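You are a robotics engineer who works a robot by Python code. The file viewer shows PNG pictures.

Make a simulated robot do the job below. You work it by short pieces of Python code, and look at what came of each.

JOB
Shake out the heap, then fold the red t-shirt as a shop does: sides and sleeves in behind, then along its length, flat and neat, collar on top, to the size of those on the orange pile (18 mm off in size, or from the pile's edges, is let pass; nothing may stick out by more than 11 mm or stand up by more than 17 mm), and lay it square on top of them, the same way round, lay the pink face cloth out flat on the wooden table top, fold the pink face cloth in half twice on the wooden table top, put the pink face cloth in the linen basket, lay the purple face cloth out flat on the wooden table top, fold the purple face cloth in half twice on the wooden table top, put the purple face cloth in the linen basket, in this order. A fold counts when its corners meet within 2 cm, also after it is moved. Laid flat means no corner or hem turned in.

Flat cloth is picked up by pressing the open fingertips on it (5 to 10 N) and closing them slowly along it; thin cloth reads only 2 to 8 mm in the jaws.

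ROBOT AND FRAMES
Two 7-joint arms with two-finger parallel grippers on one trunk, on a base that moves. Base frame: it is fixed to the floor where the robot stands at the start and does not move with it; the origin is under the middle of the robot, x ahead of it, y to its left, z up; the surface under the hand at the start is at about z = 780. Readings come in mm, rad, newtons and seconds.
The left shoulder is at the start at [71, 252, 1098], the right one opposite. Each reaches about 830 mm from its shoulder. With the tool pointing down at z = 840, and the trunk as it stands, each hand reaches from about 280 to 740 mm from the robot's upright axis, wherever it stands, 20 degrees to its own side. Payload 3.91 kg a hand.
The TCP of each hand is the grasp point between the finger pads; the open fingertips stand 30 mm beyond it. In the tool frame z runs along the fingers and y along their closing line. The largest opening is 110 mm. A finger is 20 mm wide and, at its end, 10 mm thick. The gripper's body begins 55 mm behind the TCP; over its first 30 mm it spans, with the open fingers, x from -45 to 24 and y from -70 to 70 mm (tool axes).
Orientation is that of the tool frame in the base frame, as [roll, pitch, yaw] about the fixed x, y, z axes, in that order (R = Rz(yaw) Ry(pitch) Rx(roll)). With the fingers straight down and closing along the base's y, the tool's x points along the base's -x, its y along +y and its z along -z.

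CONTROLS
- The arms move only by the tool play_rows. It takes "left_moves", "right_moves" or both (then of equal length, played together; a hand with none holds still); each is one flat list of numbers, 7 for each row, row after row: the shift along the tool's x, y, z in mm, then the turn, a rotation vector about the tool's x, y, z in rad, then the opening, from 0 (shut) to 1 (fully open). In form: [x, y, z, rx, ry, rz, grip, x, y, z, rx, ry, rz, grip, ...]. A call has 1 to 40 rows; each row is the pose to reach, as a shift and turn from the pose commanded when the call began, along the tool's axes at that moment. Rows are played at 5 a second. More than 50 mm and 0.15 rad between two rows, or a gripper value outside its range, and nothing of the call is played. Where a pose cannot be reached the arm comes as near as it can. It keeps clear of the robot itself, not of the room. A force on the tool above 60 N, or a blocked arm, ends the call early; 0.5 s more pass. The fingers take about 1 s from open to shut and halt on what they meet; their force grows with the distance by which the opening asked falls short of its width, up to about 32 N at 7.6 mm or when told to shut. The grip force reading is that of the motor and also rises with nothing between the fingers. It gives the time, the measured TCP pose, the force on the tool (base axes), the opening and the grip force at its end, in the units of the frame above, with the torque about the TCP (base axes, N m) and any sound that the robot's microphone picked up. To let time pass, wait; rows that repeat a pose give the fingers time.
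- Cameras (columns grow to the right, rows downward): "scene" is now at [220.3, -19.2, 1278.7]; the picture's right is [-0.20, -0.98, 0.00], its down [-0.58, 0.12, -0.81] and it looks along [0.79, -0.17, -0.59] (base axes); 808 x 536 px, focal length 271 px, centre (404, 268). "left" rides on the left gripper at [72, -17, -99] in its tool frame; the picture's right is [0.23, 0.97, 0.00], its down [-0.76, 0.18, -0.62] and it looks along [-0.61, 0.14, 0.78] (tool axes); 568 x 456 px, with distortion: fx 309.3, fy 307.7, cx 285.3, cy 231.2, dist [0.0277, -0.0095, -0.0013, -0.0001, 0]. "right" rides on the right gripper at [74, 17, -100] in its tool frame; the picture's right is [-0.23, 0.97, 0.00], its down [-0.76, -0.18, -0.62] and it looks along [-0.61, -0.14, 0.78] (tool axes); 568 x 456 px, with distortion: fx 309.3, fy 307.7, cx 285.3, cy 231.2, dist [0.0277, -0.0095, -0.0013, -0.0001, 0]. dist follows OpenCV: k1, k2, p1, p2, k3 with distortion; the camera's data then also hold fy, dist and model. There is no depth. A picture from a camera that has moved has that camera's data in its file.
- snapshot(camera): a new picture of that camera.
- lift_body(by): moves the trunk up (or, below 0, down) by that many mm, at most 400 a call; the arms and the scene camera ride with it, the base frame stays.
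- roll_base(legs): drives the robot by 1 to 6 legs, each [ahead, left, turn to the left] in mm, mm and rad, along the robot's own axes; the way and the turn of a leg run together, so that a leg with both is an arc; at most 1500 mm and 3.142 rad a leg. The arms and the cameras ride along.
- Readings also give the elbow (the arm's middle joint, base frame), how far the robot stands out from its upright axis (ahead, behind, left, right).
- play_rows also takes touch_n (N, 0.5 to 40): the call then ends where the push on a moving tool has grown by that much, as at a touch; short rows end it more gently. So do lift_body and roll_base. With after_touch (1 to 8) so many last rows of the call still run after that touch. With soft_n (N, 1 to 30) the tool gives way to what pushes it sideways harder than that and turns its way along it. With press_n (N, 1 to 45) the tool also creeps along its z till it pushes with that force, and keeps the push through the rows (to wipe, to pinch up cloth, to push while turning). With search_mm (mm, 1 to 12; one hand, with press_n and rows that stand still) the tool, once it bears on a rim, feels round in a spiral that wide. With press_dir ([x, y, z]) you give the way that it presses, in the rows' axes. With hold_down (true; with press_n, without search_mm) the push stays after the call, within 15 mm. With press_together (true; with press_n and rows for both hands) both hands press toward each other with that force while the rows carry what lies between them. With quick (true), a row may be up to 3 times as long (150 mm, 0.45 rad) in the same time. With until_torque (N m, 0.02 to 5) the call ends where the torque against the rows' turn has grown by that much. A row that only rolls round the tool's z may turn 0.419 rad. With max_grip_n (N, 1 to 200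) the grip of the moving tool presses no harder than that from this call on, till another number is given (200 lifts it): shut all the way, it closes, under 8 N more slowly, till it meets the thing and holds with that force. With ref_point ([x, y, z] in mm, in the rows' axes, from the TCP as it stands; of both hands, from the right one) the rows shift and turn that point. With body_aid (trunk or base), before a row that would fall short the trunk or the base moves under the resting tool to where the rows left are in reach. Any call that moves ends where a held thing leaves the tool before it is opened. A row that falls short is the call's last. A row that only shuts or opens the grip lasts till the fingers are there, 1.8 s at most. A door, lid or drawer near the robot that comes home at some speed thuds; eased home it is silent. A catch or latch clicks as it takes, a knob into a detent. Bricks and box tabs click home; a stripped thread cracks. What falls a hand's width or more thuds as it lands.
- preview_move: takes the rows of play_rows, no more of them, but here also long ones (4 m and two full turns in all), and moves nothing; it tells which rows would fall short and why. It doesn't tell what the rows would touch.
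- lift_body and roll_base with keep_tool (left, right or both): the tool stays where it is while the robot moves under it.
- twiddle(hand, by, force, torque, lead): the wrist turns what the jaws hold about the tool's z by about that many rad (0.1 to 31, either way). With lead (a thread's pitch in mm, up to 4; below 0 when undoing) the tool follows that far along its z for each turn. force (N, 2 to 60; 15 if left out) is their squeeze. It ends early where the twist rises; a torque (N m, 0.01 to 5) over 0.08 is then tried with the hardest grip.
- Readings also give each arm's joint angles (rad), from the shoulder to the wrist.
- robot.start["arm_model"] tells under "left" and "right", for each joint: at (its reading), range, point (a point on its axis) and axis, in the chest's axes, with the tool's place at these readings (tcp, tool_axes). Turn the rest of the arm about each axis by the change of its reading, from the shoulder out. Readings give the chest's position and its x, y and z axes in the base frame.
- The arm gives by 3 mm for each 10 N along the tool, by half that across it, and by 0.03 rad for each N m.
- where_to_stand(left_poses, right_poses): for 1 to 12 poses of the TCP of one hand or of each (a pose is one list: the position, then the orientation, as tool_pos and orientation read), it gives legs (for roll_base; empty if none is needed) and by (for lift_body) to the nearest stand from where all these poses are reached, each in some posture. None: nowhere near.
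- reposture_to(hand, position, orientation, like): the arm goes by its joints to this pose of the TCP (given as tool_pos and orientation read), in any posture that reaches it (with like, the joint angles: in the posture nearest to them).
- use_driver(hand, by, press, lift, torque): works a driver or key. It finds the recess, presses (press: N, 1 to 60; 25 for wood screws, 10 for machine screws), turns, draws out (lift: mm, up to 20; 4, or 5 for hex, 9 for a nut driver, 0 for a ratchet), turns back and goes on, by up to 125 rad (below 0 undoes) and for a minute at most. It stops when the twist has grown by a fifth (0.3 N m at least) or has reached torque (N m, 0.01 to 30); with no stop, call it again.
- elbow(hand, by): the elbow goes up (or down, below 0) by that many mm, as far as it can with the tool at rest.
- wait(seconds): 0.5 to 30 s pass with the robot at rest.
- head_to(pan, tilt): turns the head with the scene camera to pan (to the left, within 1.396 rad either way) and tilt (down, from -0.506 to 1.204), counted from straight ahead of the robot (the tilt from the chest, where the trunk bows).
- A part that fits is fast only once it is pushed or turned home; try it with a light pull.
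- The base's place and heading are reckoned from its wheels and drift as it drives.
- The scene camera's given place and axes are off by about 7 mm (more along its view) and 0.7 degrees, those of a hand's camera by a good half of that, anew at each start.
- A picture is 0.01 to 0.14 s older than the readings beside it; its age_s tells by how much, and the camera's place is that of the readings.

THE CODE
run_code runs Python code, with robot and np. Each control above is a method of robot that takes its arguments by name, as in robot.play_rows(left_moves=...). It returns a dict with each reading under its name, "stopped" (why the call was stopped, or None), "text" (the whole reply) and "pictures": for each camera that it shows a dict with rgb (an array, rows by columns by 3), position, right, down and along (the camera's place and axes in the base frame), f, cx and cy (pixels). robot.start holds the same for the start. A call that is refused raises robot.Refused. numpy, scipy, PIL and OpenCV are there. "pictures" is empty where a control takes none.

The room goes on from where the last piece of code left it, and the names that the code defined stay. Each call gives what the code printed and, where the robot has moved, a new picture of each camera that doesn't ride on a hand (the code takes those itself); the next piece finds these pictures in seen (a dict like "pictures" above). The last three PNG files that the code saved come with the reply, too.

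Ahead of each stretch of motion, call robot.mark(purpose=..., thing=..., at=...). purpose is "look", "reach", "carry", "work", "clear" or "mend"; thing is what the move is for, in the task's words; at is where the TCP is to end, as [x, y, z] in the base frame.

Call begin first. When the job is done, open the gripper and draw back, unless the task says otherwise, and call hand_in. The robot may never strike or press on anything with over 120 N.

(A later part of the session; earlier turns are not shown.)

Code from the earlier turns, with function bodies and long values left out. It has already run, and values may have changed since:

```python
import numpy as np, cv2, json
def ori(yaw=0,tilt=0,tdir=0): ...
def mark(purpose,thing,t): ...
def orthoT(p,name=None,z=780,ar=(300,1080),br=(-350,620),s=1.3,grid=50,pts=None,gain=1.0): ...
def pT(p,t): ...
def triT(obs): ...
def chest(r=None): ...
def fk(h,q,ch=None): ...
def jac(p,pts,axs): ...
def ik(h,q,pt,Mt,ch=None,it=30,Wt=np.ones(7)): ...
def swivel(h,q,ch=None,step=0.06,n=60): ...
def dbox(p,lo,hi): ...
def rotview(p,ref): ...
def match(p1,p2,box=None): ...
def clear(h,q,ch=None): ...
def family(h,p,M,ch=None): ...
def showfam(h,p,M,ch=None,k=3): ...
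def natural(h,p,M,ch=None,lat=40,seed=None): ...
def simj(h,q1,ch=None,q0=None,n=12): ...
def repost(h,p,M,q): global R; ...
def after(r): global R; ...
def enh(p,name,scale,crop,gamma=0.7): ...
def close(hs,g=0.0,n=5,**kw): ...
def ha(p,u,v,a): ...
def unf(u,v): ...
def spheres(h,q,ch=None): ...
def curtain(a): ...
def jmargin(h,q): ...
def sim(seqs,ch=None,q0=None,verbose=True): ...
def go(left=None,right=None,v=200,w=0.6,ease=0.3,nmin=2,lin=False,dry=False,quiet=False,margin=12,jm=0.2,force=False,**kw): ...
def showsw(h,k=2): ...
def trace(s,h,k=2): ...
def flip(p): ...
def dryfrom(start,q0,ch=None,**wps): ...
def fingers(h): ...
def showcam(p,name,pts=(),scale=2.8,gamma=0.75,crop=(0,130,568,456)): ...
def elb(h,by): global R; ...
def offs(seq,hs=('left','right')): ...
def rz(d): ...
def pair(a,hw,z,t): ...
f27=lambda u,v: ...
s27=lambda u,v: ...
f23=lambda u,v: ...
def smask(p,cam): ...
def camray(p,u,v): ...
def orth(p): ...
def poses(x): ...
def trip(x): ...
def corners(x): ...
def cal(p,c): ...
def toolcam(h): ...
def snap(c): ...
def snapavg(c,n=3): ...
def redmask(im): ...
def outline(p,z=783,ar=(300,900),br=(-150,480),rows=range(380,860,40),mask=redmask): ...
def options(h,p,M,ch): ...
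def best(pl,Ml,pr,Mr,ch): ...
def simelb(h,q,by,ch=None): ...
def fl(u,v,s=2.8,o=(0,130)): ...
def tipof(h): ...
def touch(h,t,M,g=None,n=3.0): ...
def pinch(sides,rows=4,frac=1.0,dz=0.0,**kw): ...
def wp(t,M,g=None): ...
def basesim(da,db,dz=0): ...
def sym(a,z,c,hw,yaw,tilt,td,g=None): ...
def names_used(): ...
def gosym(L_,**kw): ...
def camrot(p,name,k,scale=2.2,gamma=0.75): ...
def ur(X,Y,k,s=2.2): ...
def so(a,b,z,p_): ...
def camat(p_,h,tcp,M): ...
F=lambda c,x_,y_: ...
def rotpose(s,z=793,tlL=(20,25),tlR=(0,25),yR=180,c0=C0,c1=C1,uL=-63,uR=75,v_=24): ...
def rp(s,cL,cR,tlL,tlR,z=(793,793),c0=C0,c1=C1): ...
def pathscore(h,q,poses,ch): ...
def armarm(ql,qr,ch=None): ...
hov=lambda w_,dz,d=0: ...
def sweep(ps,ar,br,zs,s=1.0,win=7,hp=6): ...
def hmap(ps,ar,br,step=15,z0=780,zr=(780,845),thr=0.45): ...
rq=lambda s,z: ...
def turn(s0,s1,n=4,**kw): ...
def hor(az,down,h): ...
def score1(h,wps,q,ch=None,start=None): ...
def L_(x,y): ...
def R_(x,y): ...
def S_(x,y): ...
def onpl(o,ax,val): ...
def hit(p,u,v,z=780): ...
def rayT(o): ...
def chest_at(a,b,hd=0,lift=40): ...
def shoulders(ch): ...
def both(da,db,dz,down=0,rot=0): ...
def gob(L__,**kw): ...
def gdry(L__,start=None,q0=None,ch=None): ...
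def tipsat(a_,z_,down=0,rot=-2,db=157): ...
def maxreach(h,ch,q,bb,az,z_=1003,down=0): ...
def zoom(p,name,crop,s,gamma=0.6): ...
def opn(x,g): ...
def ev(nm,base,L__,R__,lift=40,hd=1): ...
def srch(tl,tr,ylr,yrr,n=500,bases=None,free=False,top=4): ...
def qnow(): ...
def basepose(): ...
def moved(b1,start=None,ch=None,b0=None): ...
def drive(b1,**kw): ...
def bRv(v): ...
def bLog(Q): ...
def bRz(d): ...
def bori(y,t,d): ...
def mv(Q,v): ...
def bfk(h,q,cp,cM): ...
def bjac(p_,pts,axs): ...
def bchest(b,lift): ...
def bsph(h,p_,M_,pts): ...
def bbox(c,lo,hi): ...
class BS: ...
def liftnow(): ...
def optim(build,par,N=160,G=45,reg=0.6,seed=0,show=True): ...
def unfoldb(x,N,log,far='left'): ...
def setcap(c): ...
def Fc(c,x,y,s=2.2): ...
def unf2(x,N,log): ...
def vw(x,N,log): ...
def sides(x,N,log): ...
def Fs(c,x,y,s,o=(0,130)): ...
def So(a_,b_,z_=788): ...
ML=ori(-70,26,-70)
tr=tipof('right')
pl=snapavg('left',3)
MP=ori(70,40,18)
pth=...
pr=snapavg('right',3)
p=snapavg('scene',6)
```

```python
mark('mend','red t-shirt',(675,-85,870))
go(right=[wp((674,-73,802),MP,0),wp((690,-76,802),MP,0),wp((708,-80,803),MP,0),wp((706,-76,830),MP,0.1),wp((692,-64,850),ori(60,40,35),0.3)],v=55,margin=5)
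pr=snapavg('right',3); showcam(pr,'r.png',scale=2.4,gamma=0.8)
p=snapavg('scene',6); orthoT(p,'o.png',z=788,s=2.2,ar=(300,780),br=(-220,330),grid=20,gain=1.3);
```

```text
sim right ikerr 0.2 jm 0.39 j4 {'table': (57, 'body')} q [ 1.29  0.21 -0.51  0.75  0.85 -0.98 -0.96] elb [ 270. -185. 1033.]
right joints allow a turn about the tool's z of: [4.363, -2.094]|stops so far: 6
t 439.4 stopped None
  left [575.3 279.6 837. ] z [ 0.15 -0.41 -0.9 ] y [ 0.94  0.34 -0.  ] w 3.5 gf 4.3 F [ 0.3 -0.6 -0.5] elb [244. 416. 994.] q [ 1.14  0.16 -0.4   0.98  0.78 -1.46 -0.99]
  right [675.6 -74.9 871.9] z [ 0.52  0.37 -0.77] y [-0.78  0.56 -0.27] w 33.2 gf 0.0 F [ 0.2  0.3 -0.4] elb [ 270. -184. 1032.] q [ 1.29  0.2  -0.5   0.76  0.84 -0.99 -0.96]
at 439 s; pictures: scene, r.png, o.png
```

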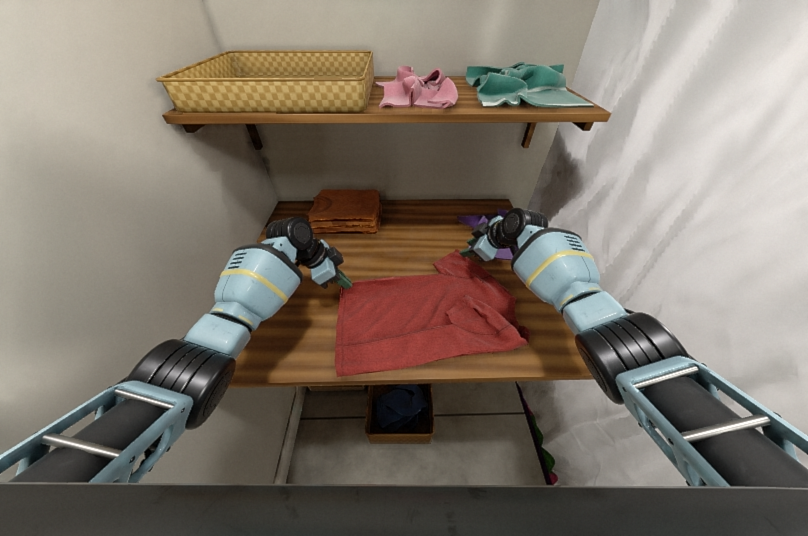

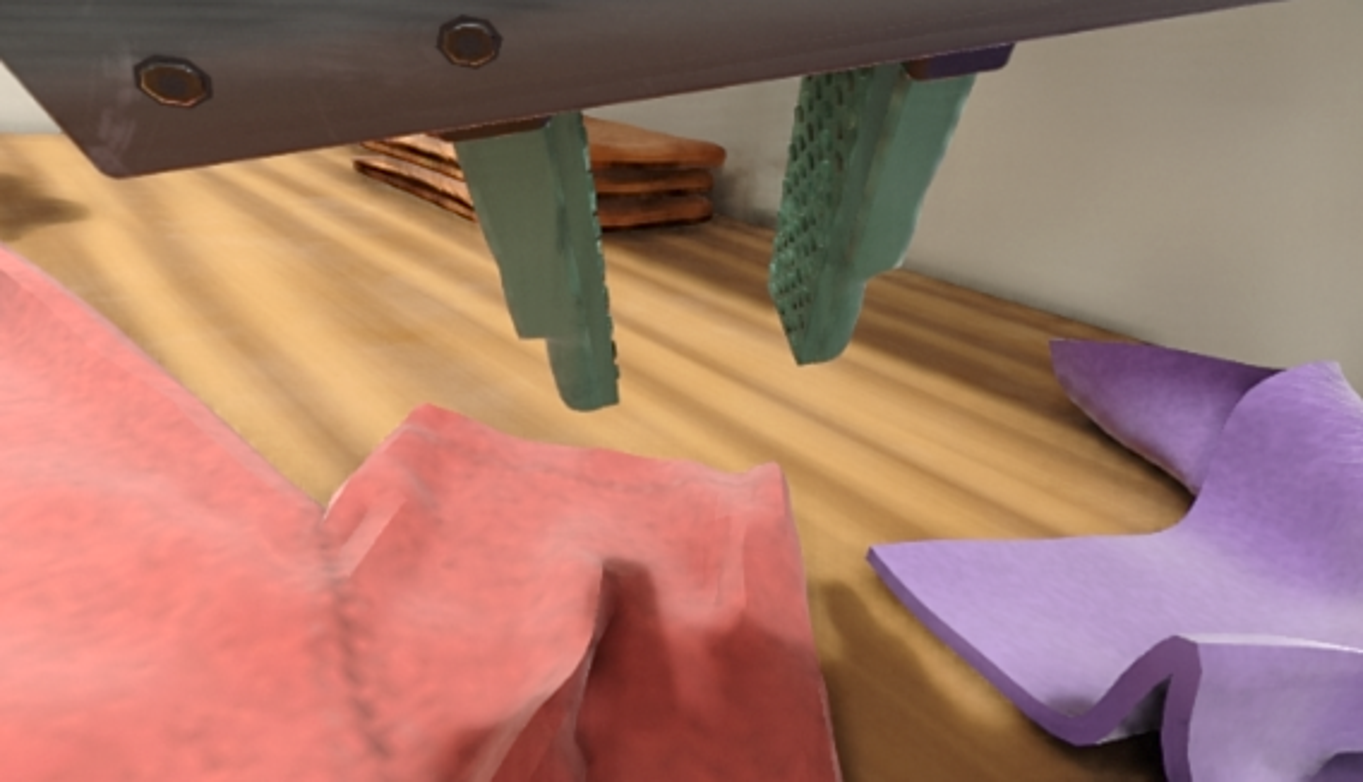

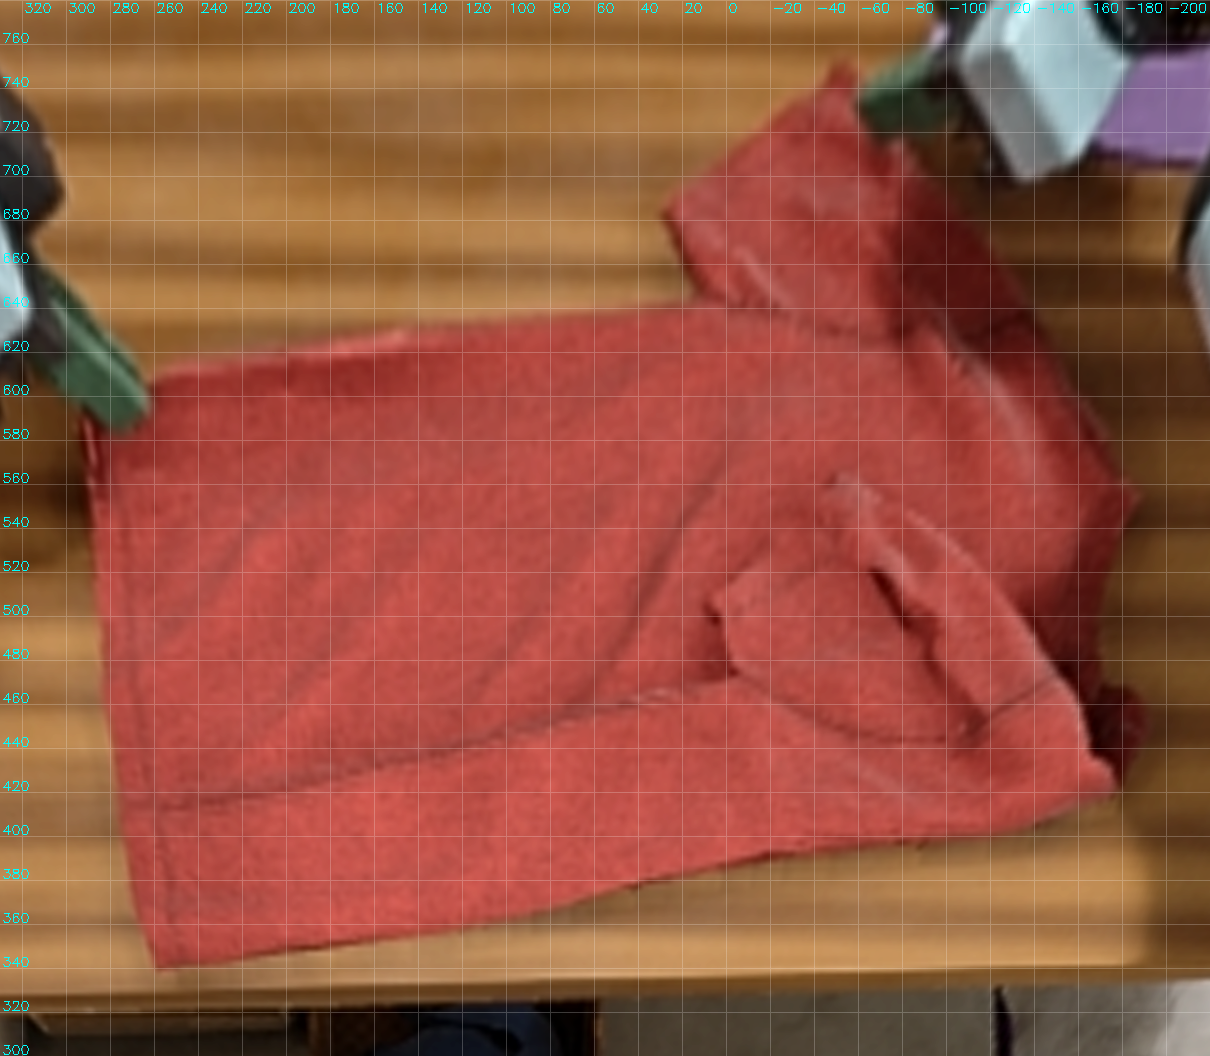

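```python
print('tip',onpl(Fs(pr,778,463,2.4),2,786),'purple',onpl(Fs(pr,868,550,2.4),2,784),'lower',onpl(Fs(pr,430,405,2.4),2,786))
CH=[(-95,66,1022.3,0.617),(0,54,1107.6,0.5226),(40,43,1151.7,0.46),(92,23.5,1208.2,0.338),(118,8,1235.6,0.25),(140,-6,1253.5,0.173)]
CH=np.array(CH)
def bchest(b,lift):
    dx,z,pt=[np.interp(lift,CH[:,0],CH[:,i]) for i in (1,2,3)]; Q=bRz(b[:,2])
    return np.c_[b[:,:2],z]+Q[:,:,0]*dx[:,None], Q@bRv(np.stack([0*pt,pt,0*pt],-1))
def liftnow(): return float(np.interp(chest()[0][2],CH[:,2],CH[:,0]))
def farf(x,N,log):
    s=BS(N,log=log); s.base((x['a'],120,x['h']),keep=True,n=3)
    oR=(x['yr'],x['tr'],x['yr'])
    s.move(None,((740,-52,830),oR),n=3); s.move(None,((740,-52,788),oR),n=2)
    oL2=(x['yl2'],x['tl2'],x['dl2']); oR2=(x['yr2'],x['tr2'],x['dr2'])
    s.move(((560,260,845),(-70,26,-70)),((690,-60,875),oR),n=3); s.move(((530,250,858),oL2),((610,-73,912),oR2),n=4)
    s.base((x['a']-70,120,x['h']))
    oL=(x['yl3'],x['tl3'],x['dl3']); oR=(x['yr3'],x['tr3'],x['dr3'])
    s.move(((435,225,840),oL),((478,-92,868),oR),n=3); s.move(((410,215,800),oL),((442,-98,803),oR),n=2)
    return s
par=dict(a=(20,-30,50),h=(0,-3,8),yr=(80,55,100),tr=(22,10,38),yl2=(-75,-95,-55),tl2=(24,0,38),dl2=(-50,-90,10),yr2=(90,55,110),tr2=(22,0,38),dr2=(55,-10,100),
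 yl3=(-80,-100,-55),tl3=(22,0,38),dl3=(-25,-90,10),yr3=(95,55,115),tr3=(22,0,38),dr3=(30,-10,90))
xs=optim(farf,par,N=200,G=40,reg=0.5)
```

```text
tip [765.8 -43.2 786. ] purple [754. -81. 784.] lower [697.5  41.9 786. ]
score 29.4 min 32.0 {'a': 48.0, 'h': 3.0, 'yr': 65.0, 'tr': 25.0, 'yl2': -75.0, 'tl2': 25.0, 'dl2': -48.0, 'yr2': 90.0, 'tr2': 23.0, 'dr2': 57.0, 'yl3': -80.0, 'tl3': 23.0, 'dl3': -29.0, 'yr3': 97.0, 'tr3': 22.0, 'dr3': 28.0}
  base {} Lelb [263. 447. 934.] Relb [ 293. -261.  960.] tips [580. 263. 809.] [690. -69. 848.]
  move {} Lelb [263. 447. 934.] Relb [ 395. -181. 1048.] tips [580. 263. 809.] [740. -52. 830.]
  move {'rjm': 31} Lelb [263. 447. 934.] Relb [ 400. -162. 1050.] tips [580. 263. 809.] [740. -52. 788.]
  move {'ljm': 32} Lelb [258. 453. 932.] Relb [ 361. -234. 1016.] tips [560. 260. 845.] [690. -60. 875.]
  move {'ljm': 32} Lelb [233. 464. 920.] Relb [ 317. -296. 1006.] tips [530. 250. 858.] [610. -73. 912.]
  base {'ljm': 33} Lelb [163. 464. 920.] Relb [ 247. -296. 1006.] tips [460. 250. 858.] [540. -73. 912.]
  move {'ljm': 30} Lelb [153. 455. 912.] Relb [ 190. -337.  991.] tips [435. 225. 840.] [478. -92. 868.]
  move {'ljm': 39} Lelb [124. 457. 900.] Relb [ 147. -349.  977.] tips [410. 215. 800.] [442. -98. 803.]
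at 439 s; pictures: none, as the robot has not moved
```

```python
mark('mend','red t-shirt',(735,-62,850))
drive((42,120,3),keep_tool='both')
MR=ori(68,26,62)
go(right=[wp((738,-52,825),MR,0.36)],v=100,margin=5)
pr=snapavg('right',3); showcam(pr,'r.png',[(755,-50,786),(730,-50,786)],scale=2.4,gamma=0.8)
p=snapavg('scene',6); orthoT(p,'o.png',z=788,s=2.2,ar=(300,800),br=(-220,330),grid=20,gain=1.3);
```

```text
t 441.9 stopped None
  left [574.8 279.2 836.2] z [ 0.15 -0.41 -0.9 ] y [ 0.94  0.35 -0.  ] w 3.5 gf 3.6 F [ 0.9 -0.3 -0.5] elb [260. 448. 937.] q [ 0.89  0.22 -0.42  1.47  0.76 -1.59 -0.81]
  right [675.6 -75.2 871.5] z [ 0.52  0.37 -0.77] y [-0.79  0.55 -0.27] w 33.2 gf 0.0 F [ 0.2  0.1 -0.2] elb [ 294. -258.  963.] q [ 0.92  0.48 -0.47  1.49  0.78 -1.14 -0.62]
base [ 40.74 120.66] 0.064 [660.0, 280.0, 380.0, 470.0] chest [  65.43  122.05 1208.3 ] [ 0.94  0.06 -0.33] [-458.0, 56.0]
pose [ 40.7 120.7   3.6]
  sim right ikerr 0.2 jm 0.52 j4 {} q [ 1.33  0.27 -0.57  0.72  0.97 -1.3  -1.03] elb [ 388. -183. 1044.]
right joints allow a turn about the tool's z of: [4.189, -1.92]|stops so far: 6
t 443.4 stopped None
  left [574.1 279.1 836.6] z [ 0.15 -0.41 -0.9 ] y [ 0.94  0.35 -0.  ] w 3.5 gf 3.9 F [ 0.8 -0.4 -0.3] elb [260. 448. 937.] q [ 0.89  0.22 -0.42  1.47  0.76 -1.59 -0.81]
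  right [731.  -63.5 852.7] z [ 0.21  0.39 -0.9 ] y [-0.92  0.38 -0.05] w 40.0 gf 0.1 F [0.4 0.1 0.2] elb [ 387. -183. 1043.] q [ 1.32  0.26 -0.56  0.72  0.96 -1.3  -1.03]
at 443 s; pictures: scene, r.png, o.png
```

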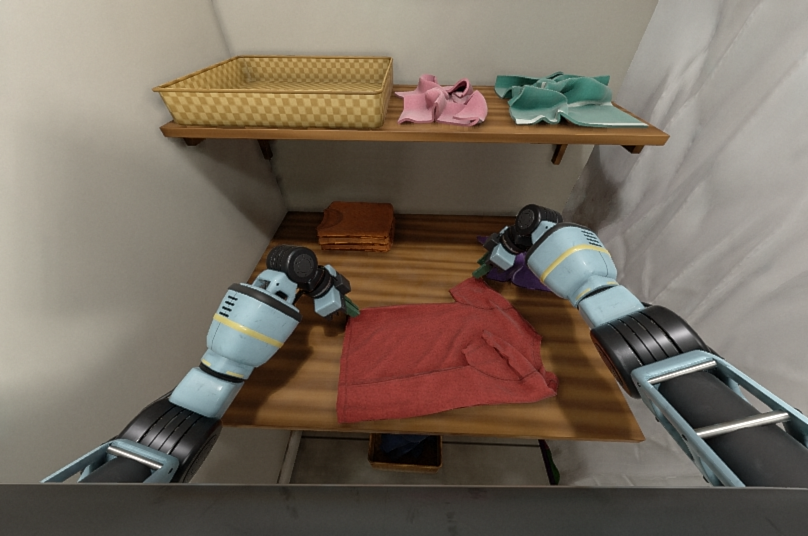

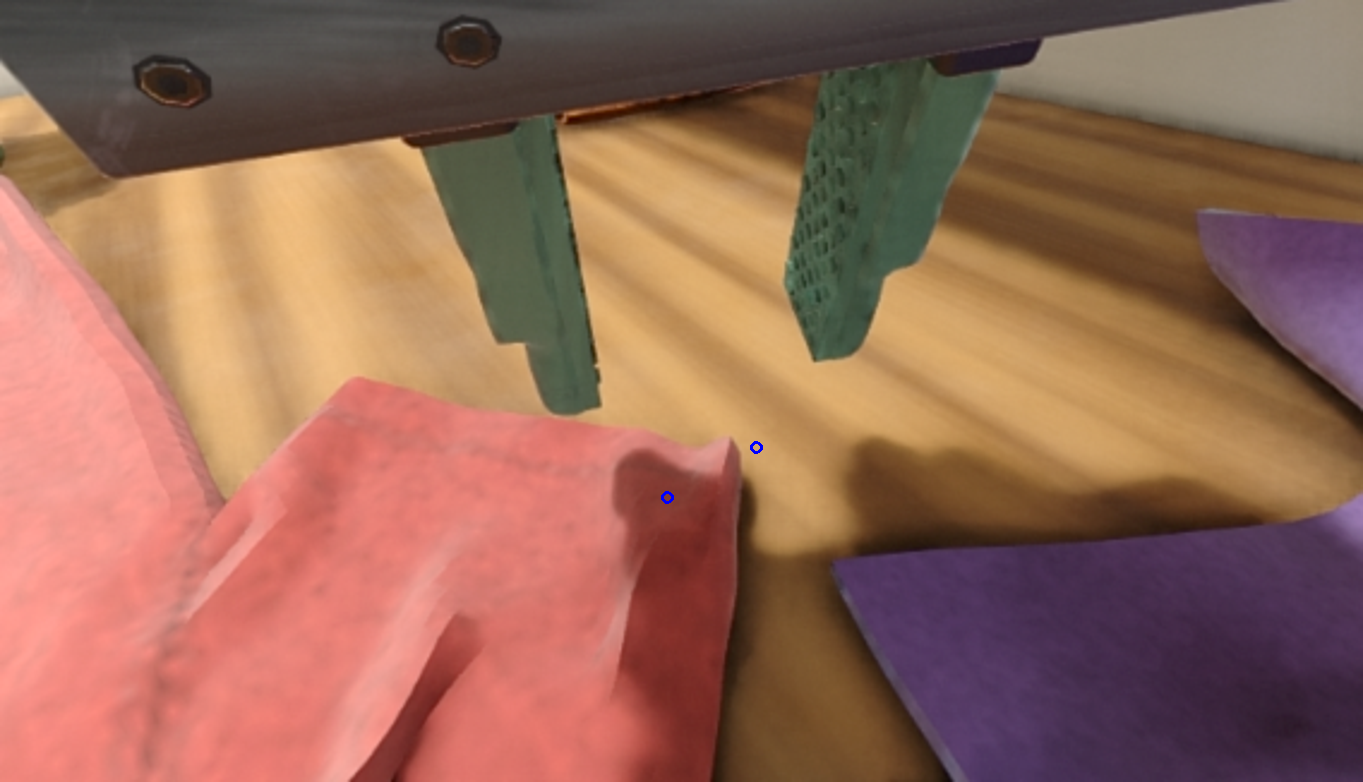

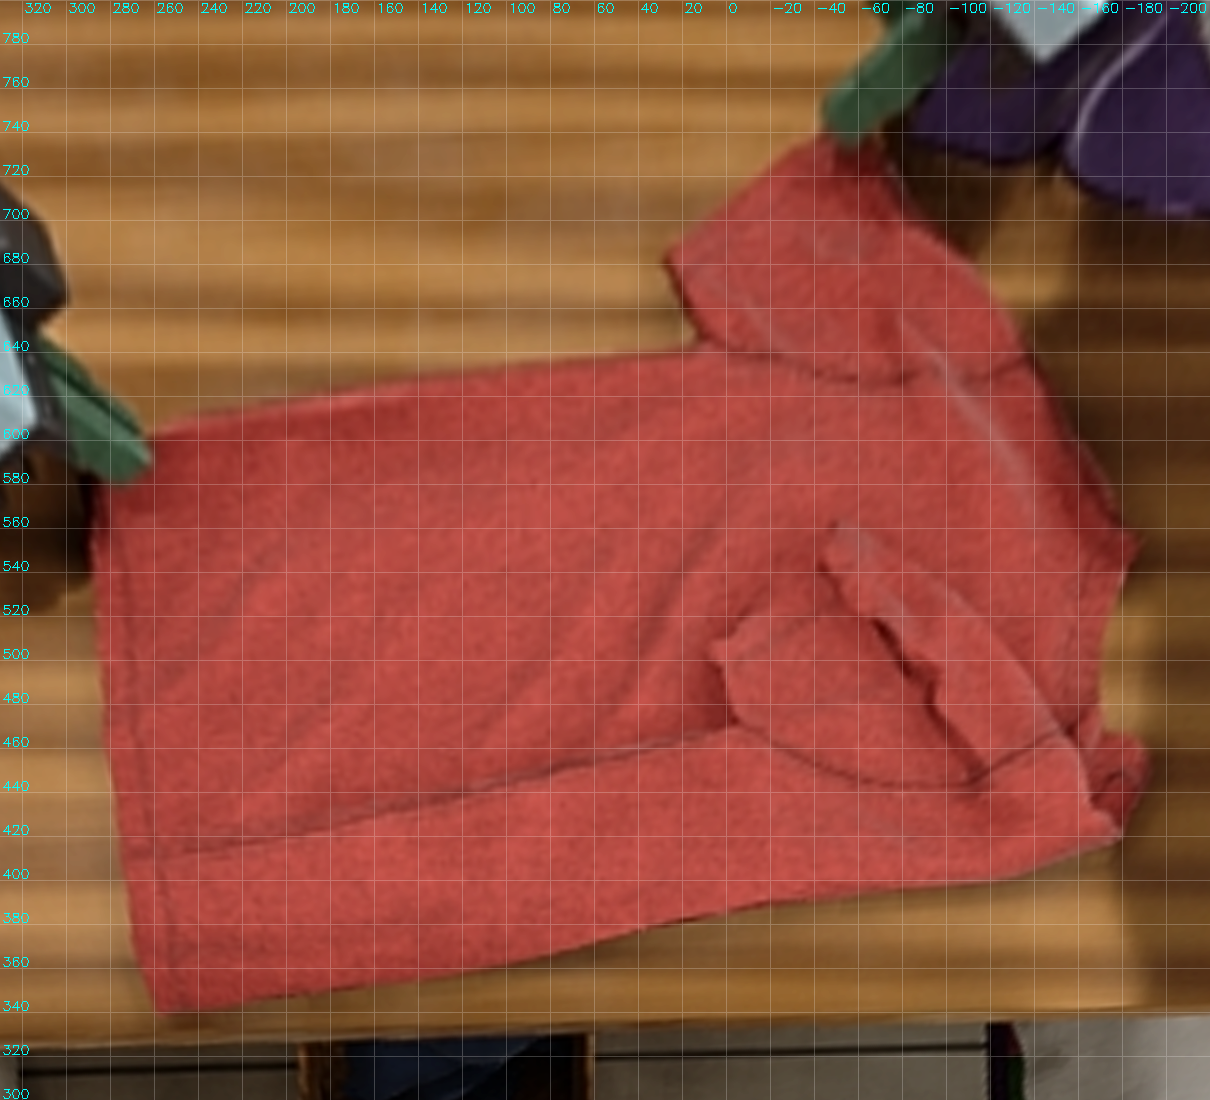

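```python
mark('mend','red t-shirt',(730,-60,815))
MR=ori(68,26,66)
go(right=[wp((740,-51,800),MR,0.33)],v=70,margin=5,quiet=True)
touch('right',(740,-51,776),MR,n=4)
pinch({'right':1},rows=5,quiet=True)
tr=tipof('right'); print(tr)
mark('mend','red t-shirt',(570,90,910))
go(left=[wp((576,264,820),ML,0),wp((562,259,843),ML,0),wp((535,251,860),ori(-75,25,-50),0)],right=[wp(tr+[-3,-2,25],MR,0),wp((692,-58,868),ori(75,25,64),0),wp((618,-72,908),ori(88,23,58),0)],v=90,margin=5)
pr=snapavg('right',3); showcam(pr,'r.png',scale=2,gamma=0.8)
p=snapavg('scene',6); zoom(p,'s.png',(310,240,600,440),4,0.7)
```

```text
right joints allow a turn about the tool's z of: [4.189, -1.745]|stops so far: 6
  sim right ikerr 1.9 jm 0.0 j4 {'table': (58, 'cam')} q [ 1.46  0.12 -0.56  0.2   1.03 -1.12 -1.3 ] elb [ 410. -135. 1081.]
Traceback (most recent call last):
  File "code215", line 4, in <module>
    touch('right',(740,-51,776),MR,n=4)
    ~~~~~^^^^^^^^^^^^^^^^^^^^^^^^^^^^^^
  File "code72", line 4, in touch
    go(**{h:[(tip(t,M),M,g)]},v=25,ease=0.01,touch_n=n,quiet=True,margin=0); print(h,'touch at',tipof(h),'F',(RT.T@np.array(R[h+'_wrist_force'])).round(1),R['stopped'] is not None)
    ~~^^^^^^^^^^^^^^^^^^^^^^^^^^^^^^^^^^^^^^^^^^^^^^^^^^^^^^^^^^^^^^^^^^^^^
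  File "code30", line 35, in go
    if jw<jm: sim(s); raise RuntimeError('joint margin %.2f'%jw)
                      ^^^^^^^^^^^^^^^^^^^^^^^^^^^^^^^^^^^^^^^^^^
RuntimeError: joint margin 0.00
at 445 s; pictures: scene
```

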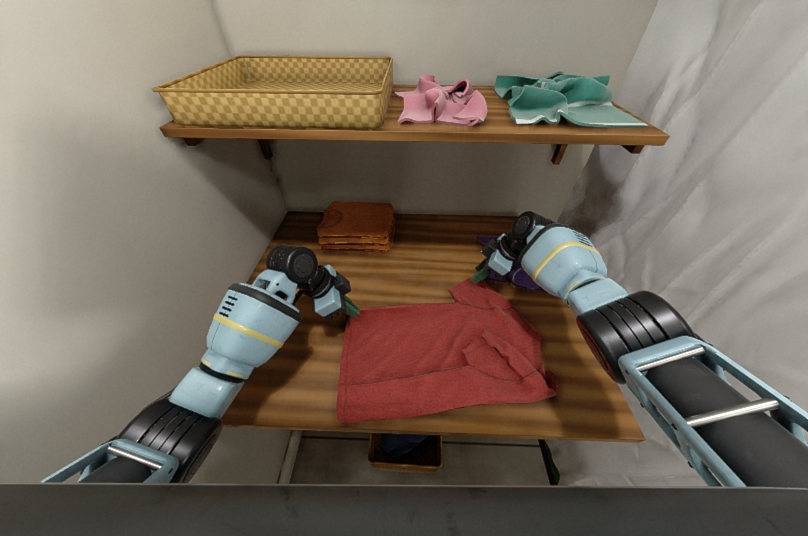

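```python
mark('mend','red t-shirt',(730,-60,815))
MR=ori(60,30,58)
go(right=[wp((740,-51,798),MR,0.33)],v=70,margin=5,quiet=True)
touch('right',(740,-51,780),MR,n=4)
pinch({'right':1},rows=5,quiet=True)
tr=tipof('right'); print(tr)
mark('mend','red t-shirt',(570,90,910))
go(left=[wp((576,264,820),ML,0),wp((562,259,843),ML,0),wp((535,251,860),ori(-75,25,-50),0)],right=[wp(tr+[-3,-2,25],MR,0),wp((692,-56,868),ori(72,26,60),0),wp((618,-70,908),ori(86,23,58),0)],v=90,margin=5)
pr=snapavg('right',3); showcam(pr,'r.png',scale=2,gamma=0.8)
p=snapavg('scene',6); zoom(p,'s.png',(310,240,600,440),4,0.7)
```

```text
right joints allow a turn about the tool's z of: [4.189, -2.094]|stops so far: 6
right joints allow a turn about the tool's z of: [4.189, -2.094]|stops so far: 6|stopped in row 4 (right hand): the force on the tool changed by as much as was asked; the commanded pose now lies on the row's line, as far along as the tool got
right touch at [740.26 -51.23 792.02] F [0.1 0.1 0.6] True
right joints allow a turn about the tool's z of: [4.363, -2.094]|stops so far: 6
[725.88 -42.83 792.02]
  sim left ikerr 0.2 jm 0.32 j6 {'wall': (51, 'elbow')} q [ 0.81  0.28 -0.49  1.85  0.65 -1.68 -0.69] elb [235. 461. 925.]
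  sim right ikerr 0.1 jm 0.4 j6 {'shelf': (64, 'wrist'), 'table': (71, 'cam')} q [ 1.07  0.58 -0.55  1.63  1.02 -1.61 -0.87] elb [ 319. -285. 1006.]
  arm-arm 313
left joints allow a turn about the tool's z of: [2.793, -1.92]|right joints allow a turn about the tool's z of: [4.363, -2.269]|stops so far: 6
t 450.8 stopped None
  left [526.3 260.9 887.9] z [ 0.27 -0.33 -0.91] y [0.94 0.29 0.18] w 3.5 gf 4.3 F [ 0.6 -0.6 -0.2] elb [234. 463. 926.] q [ 0.81  0.28 -0.5   1.85  0.65 -1.68 -0.69]
  right [611.  -79.6 934.8] z [ 0.21  0.33 -0.92] y [-0.98  0.1  -0.18] w 2.2 gf 31.8 F [0.3 0.3 0.1] elb [ 319. -285. 1005.] q [ 1.07  0.58 -0.55  1.63  1.02 -1.61 -0.87]
at 451 s; pictures: scene, r.png, s.png
```

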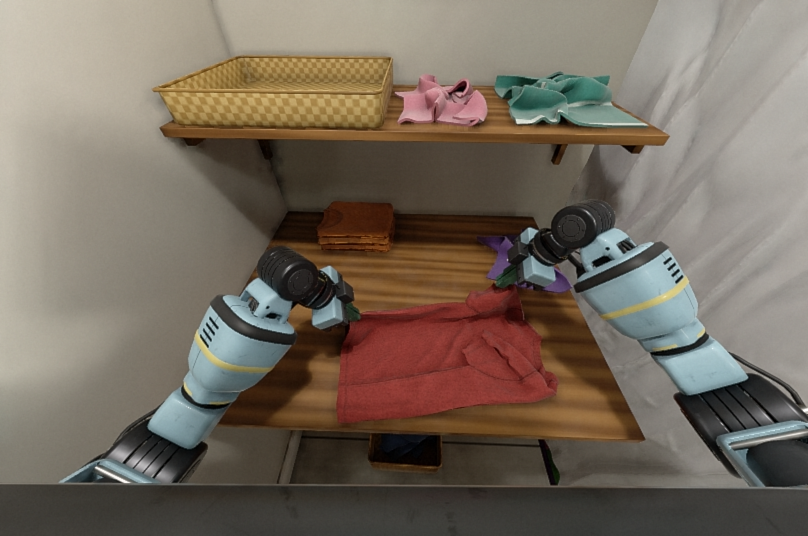

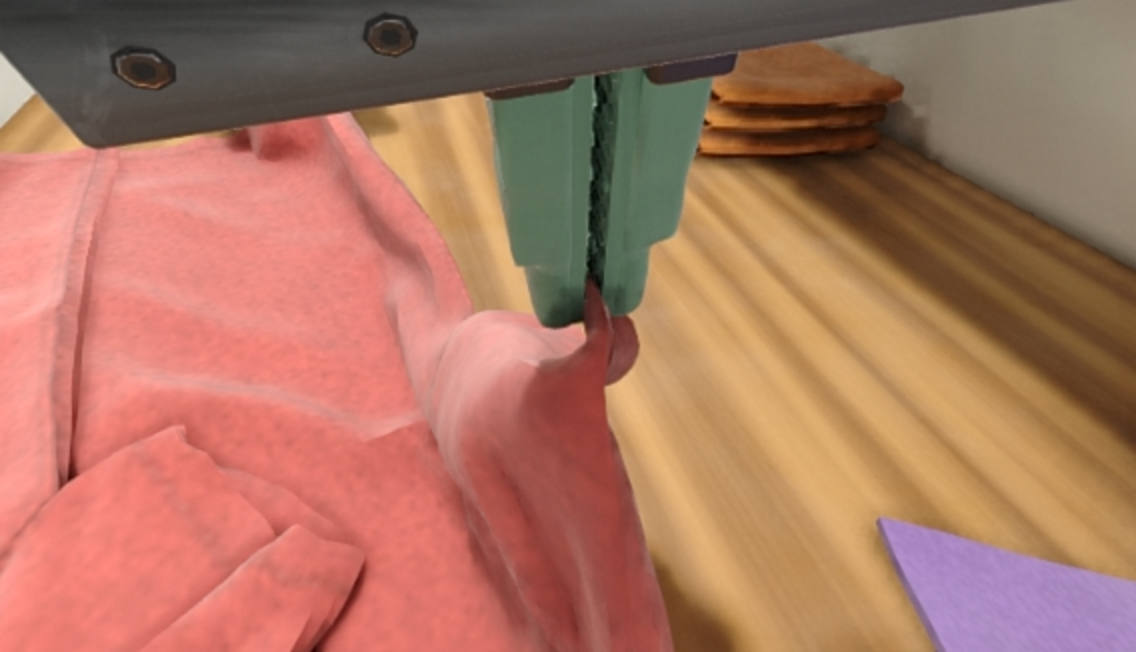

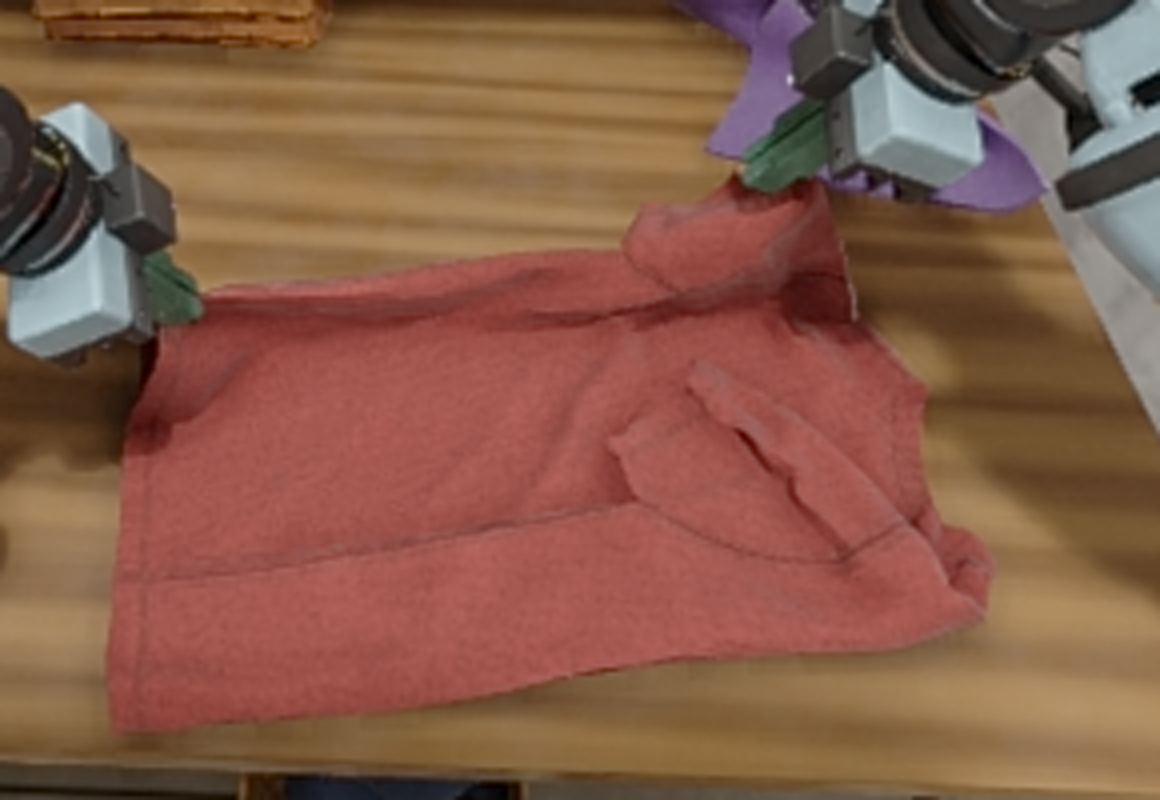

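```python
mark('mend','red t-shirt',(430,60,845))
after(robot.roll_base(legs=[[-72,-4,0]])); print(tipof('left'),tipof('right'))
ML3=ori(-80,23,-30); MR3=ori(97,22,32)
go(left=[wp((440,228,842),ML3,0),wp((422,220,820),ML3,0)],right=[wp((490,-90,872),MR3,0),wp((458,-96,830),MR3,0)],v=80,margin=5)
pr=snapavg('right',3); showcam(pr,'r.png',scale=2,gamma=0.8); pl=snapavg('left',3); showcam(pl,'l.png',scale=2,gamma=0.8)
p=snapavg('scene',6); orthoT(p,'o.png',z=788,s=2.2,ar=(300,700),br=(-220,330),grid=20,gain=1.3);
```

```text
t 452.5 stopped None
  left [457.1 253.3 887.2] z [ 0.27 -0.33 -0.91] y [0.94 0.29 0.18] w 3.5 gf 3.8 F [ 0.4 -0.7 -0.4] elb [165. 455. 925.] q [ 0.81  0.28 -0.5   1.85  0.65 -1.68 -0.69]
  right [542.8 -87.2 934.3] z [ 0.21  0.33 -0.92] y [-0.98  0.1  -0.18] w 2.2 gf 31.8 F [0.3 0.2 0. ] elb [ 250. -293. 1005.] q [ 1.07  0.58 -0.55  1.63  1.02 -1.61 -0.87]
base [-28.88 111.57] 0.063 [600.0, 280.0, 400.0, 500.0] chest [  -4.33  113.97 1208.4 ] [ 0.94  0.06 -0.33] [-458.0, 56.0]
[465.33 243.53 860.05] [548.96 -77.24 906.69]
  sim left ikerr 0.3 jm 0.32 j6 {'wall': (57, 'elbow')} q [ 0.71  0.3  -0.68  1.97  0.42 -1.64 -0.64] elb [134. 454. 909.]
  sim right ikerr 0.1 jm 0.4 j6 {'curtain': (57, 'elbow')} q [ 0.75  0.77 -0.63  2.    0.78 -1.44 -0.87] elb [ 166. -347.  981.]
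  arm-arm 277
left joints allow a turn about the tool's z of: [3.665, -1.571]|right joints allow a turn about the tool's z of: [3.84, -2.443]|stops so far: 6
t 455.3 stopped None
  left [410.7 226.  848. ] z [ 0.34 -0.19 -0.92] y [0.93 0.2  0.3 ] w 3.5 gf 3.9 F [ 0.7 -0.6  0. ] elb [134. 455. 909.] q [ 0.71  0.3  -0.68  1.97  0.42 -1.65 -0.64]
  right [ 447.3 -101.8  858.4] z [ 0.32  0.2  -0.93] y [-0.94 -0.08 -0.34] w 2.2 gf 31.8 F [ 0.2  0.2 -0.2] elb [ 165. -347.  982.] q [ 0.75  0.77 -0.63  2.    0.78 -1.44 -0.86]
at 455 s; pictures: scene, r.png, l.png, o.png
```

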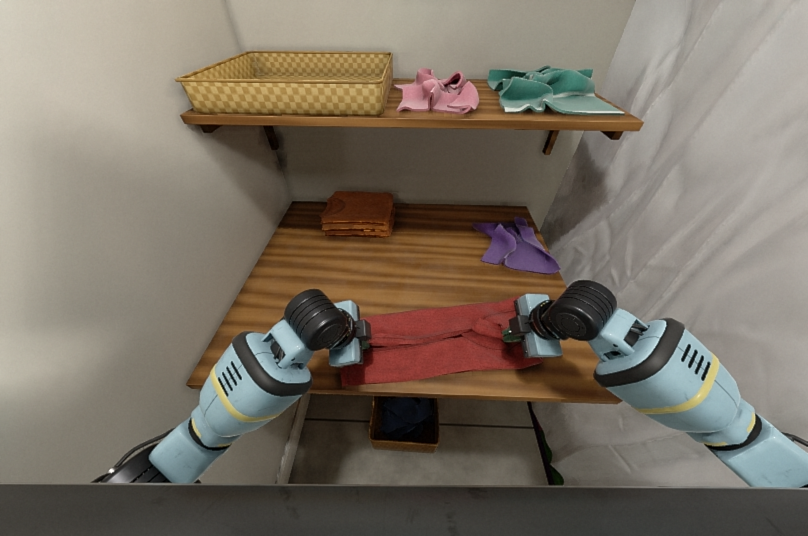

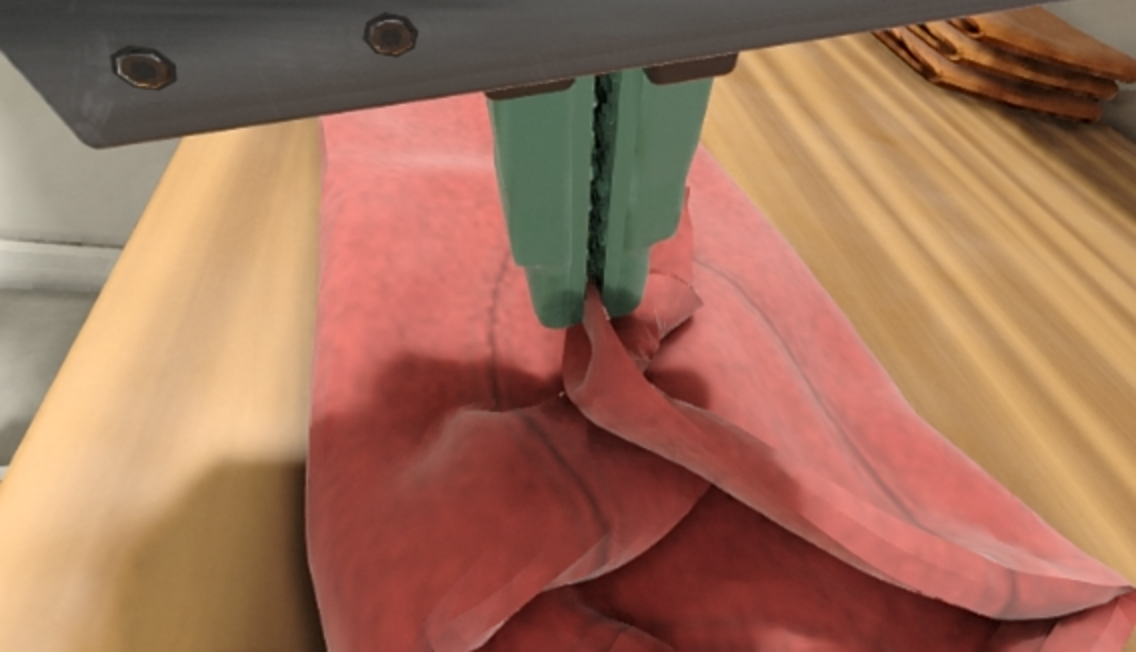

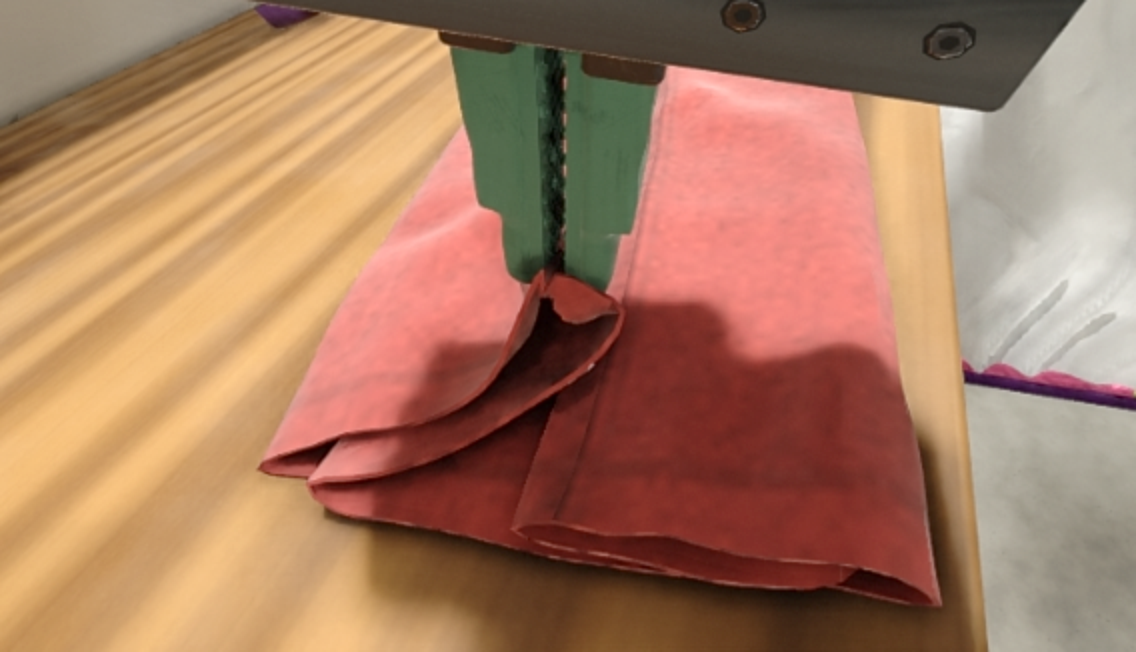

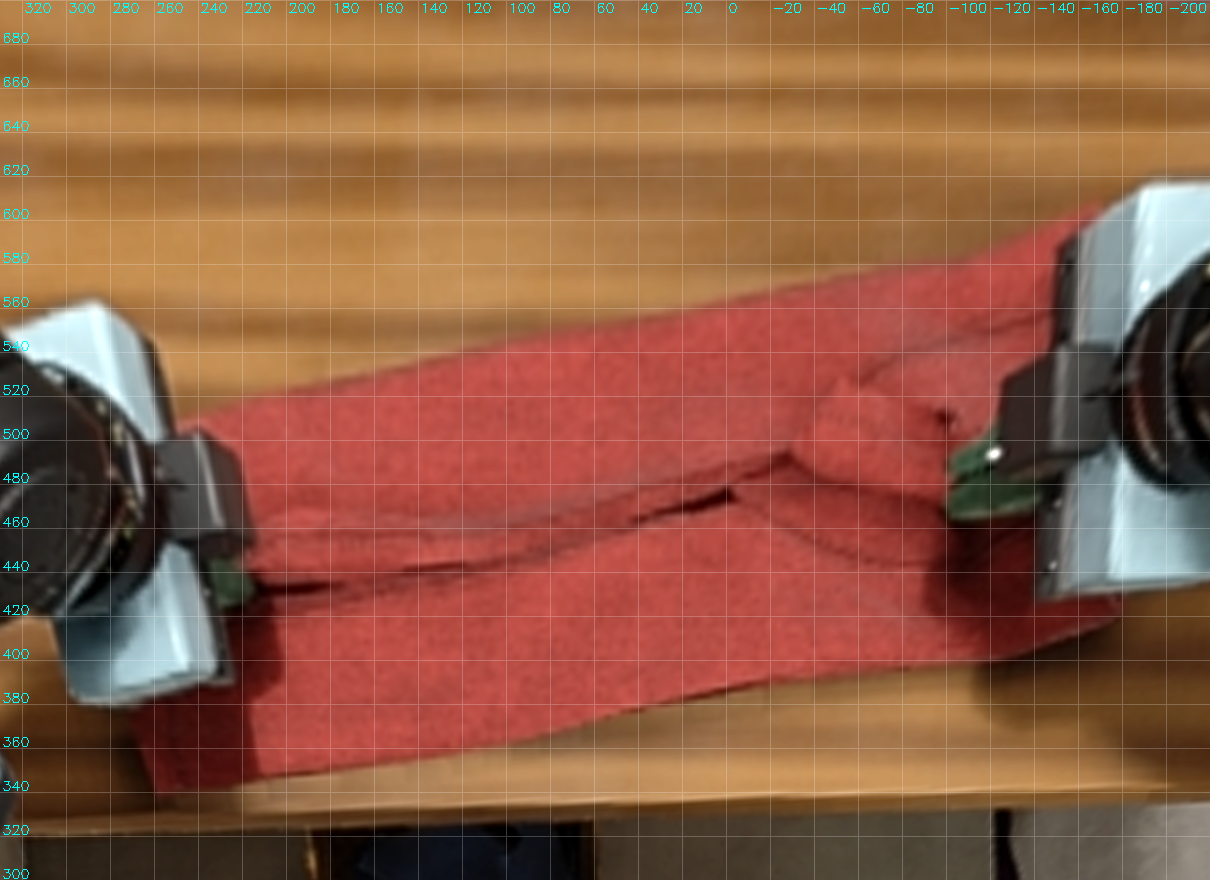

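```python
mark('mend','red t-shirt',(390,220,830))
go(left=[wp((405,217,808),ML3,0),wp((396,215,800),ML3,0)],right=[wp((454,-97,818),MR3,0),wp((452,-97,810),MR3,0)],v=50,margin=5,quiet=True)
pl=snapavg('left',3); showcam(pl,'l.png',scale=2,gamma=0.8)
pr=snapavg('right',3); showcam(pr,'r.png',scale=2,gamma=0.8)
p=snapavg('scene',6); orthoT(p,'o.png',z=790,s=2.2,ar=(300,660),br=(-220,330),grid=20,gain=1.3);
```

```text
left joints allow a turn about the tool's z of: [3.84, -1.571]|right joints allow a turn about the tool's z of: [3.665, -2.443]|stops so far: 6
at 457 s; pictures: scene, l.png, r.png, o.png
```

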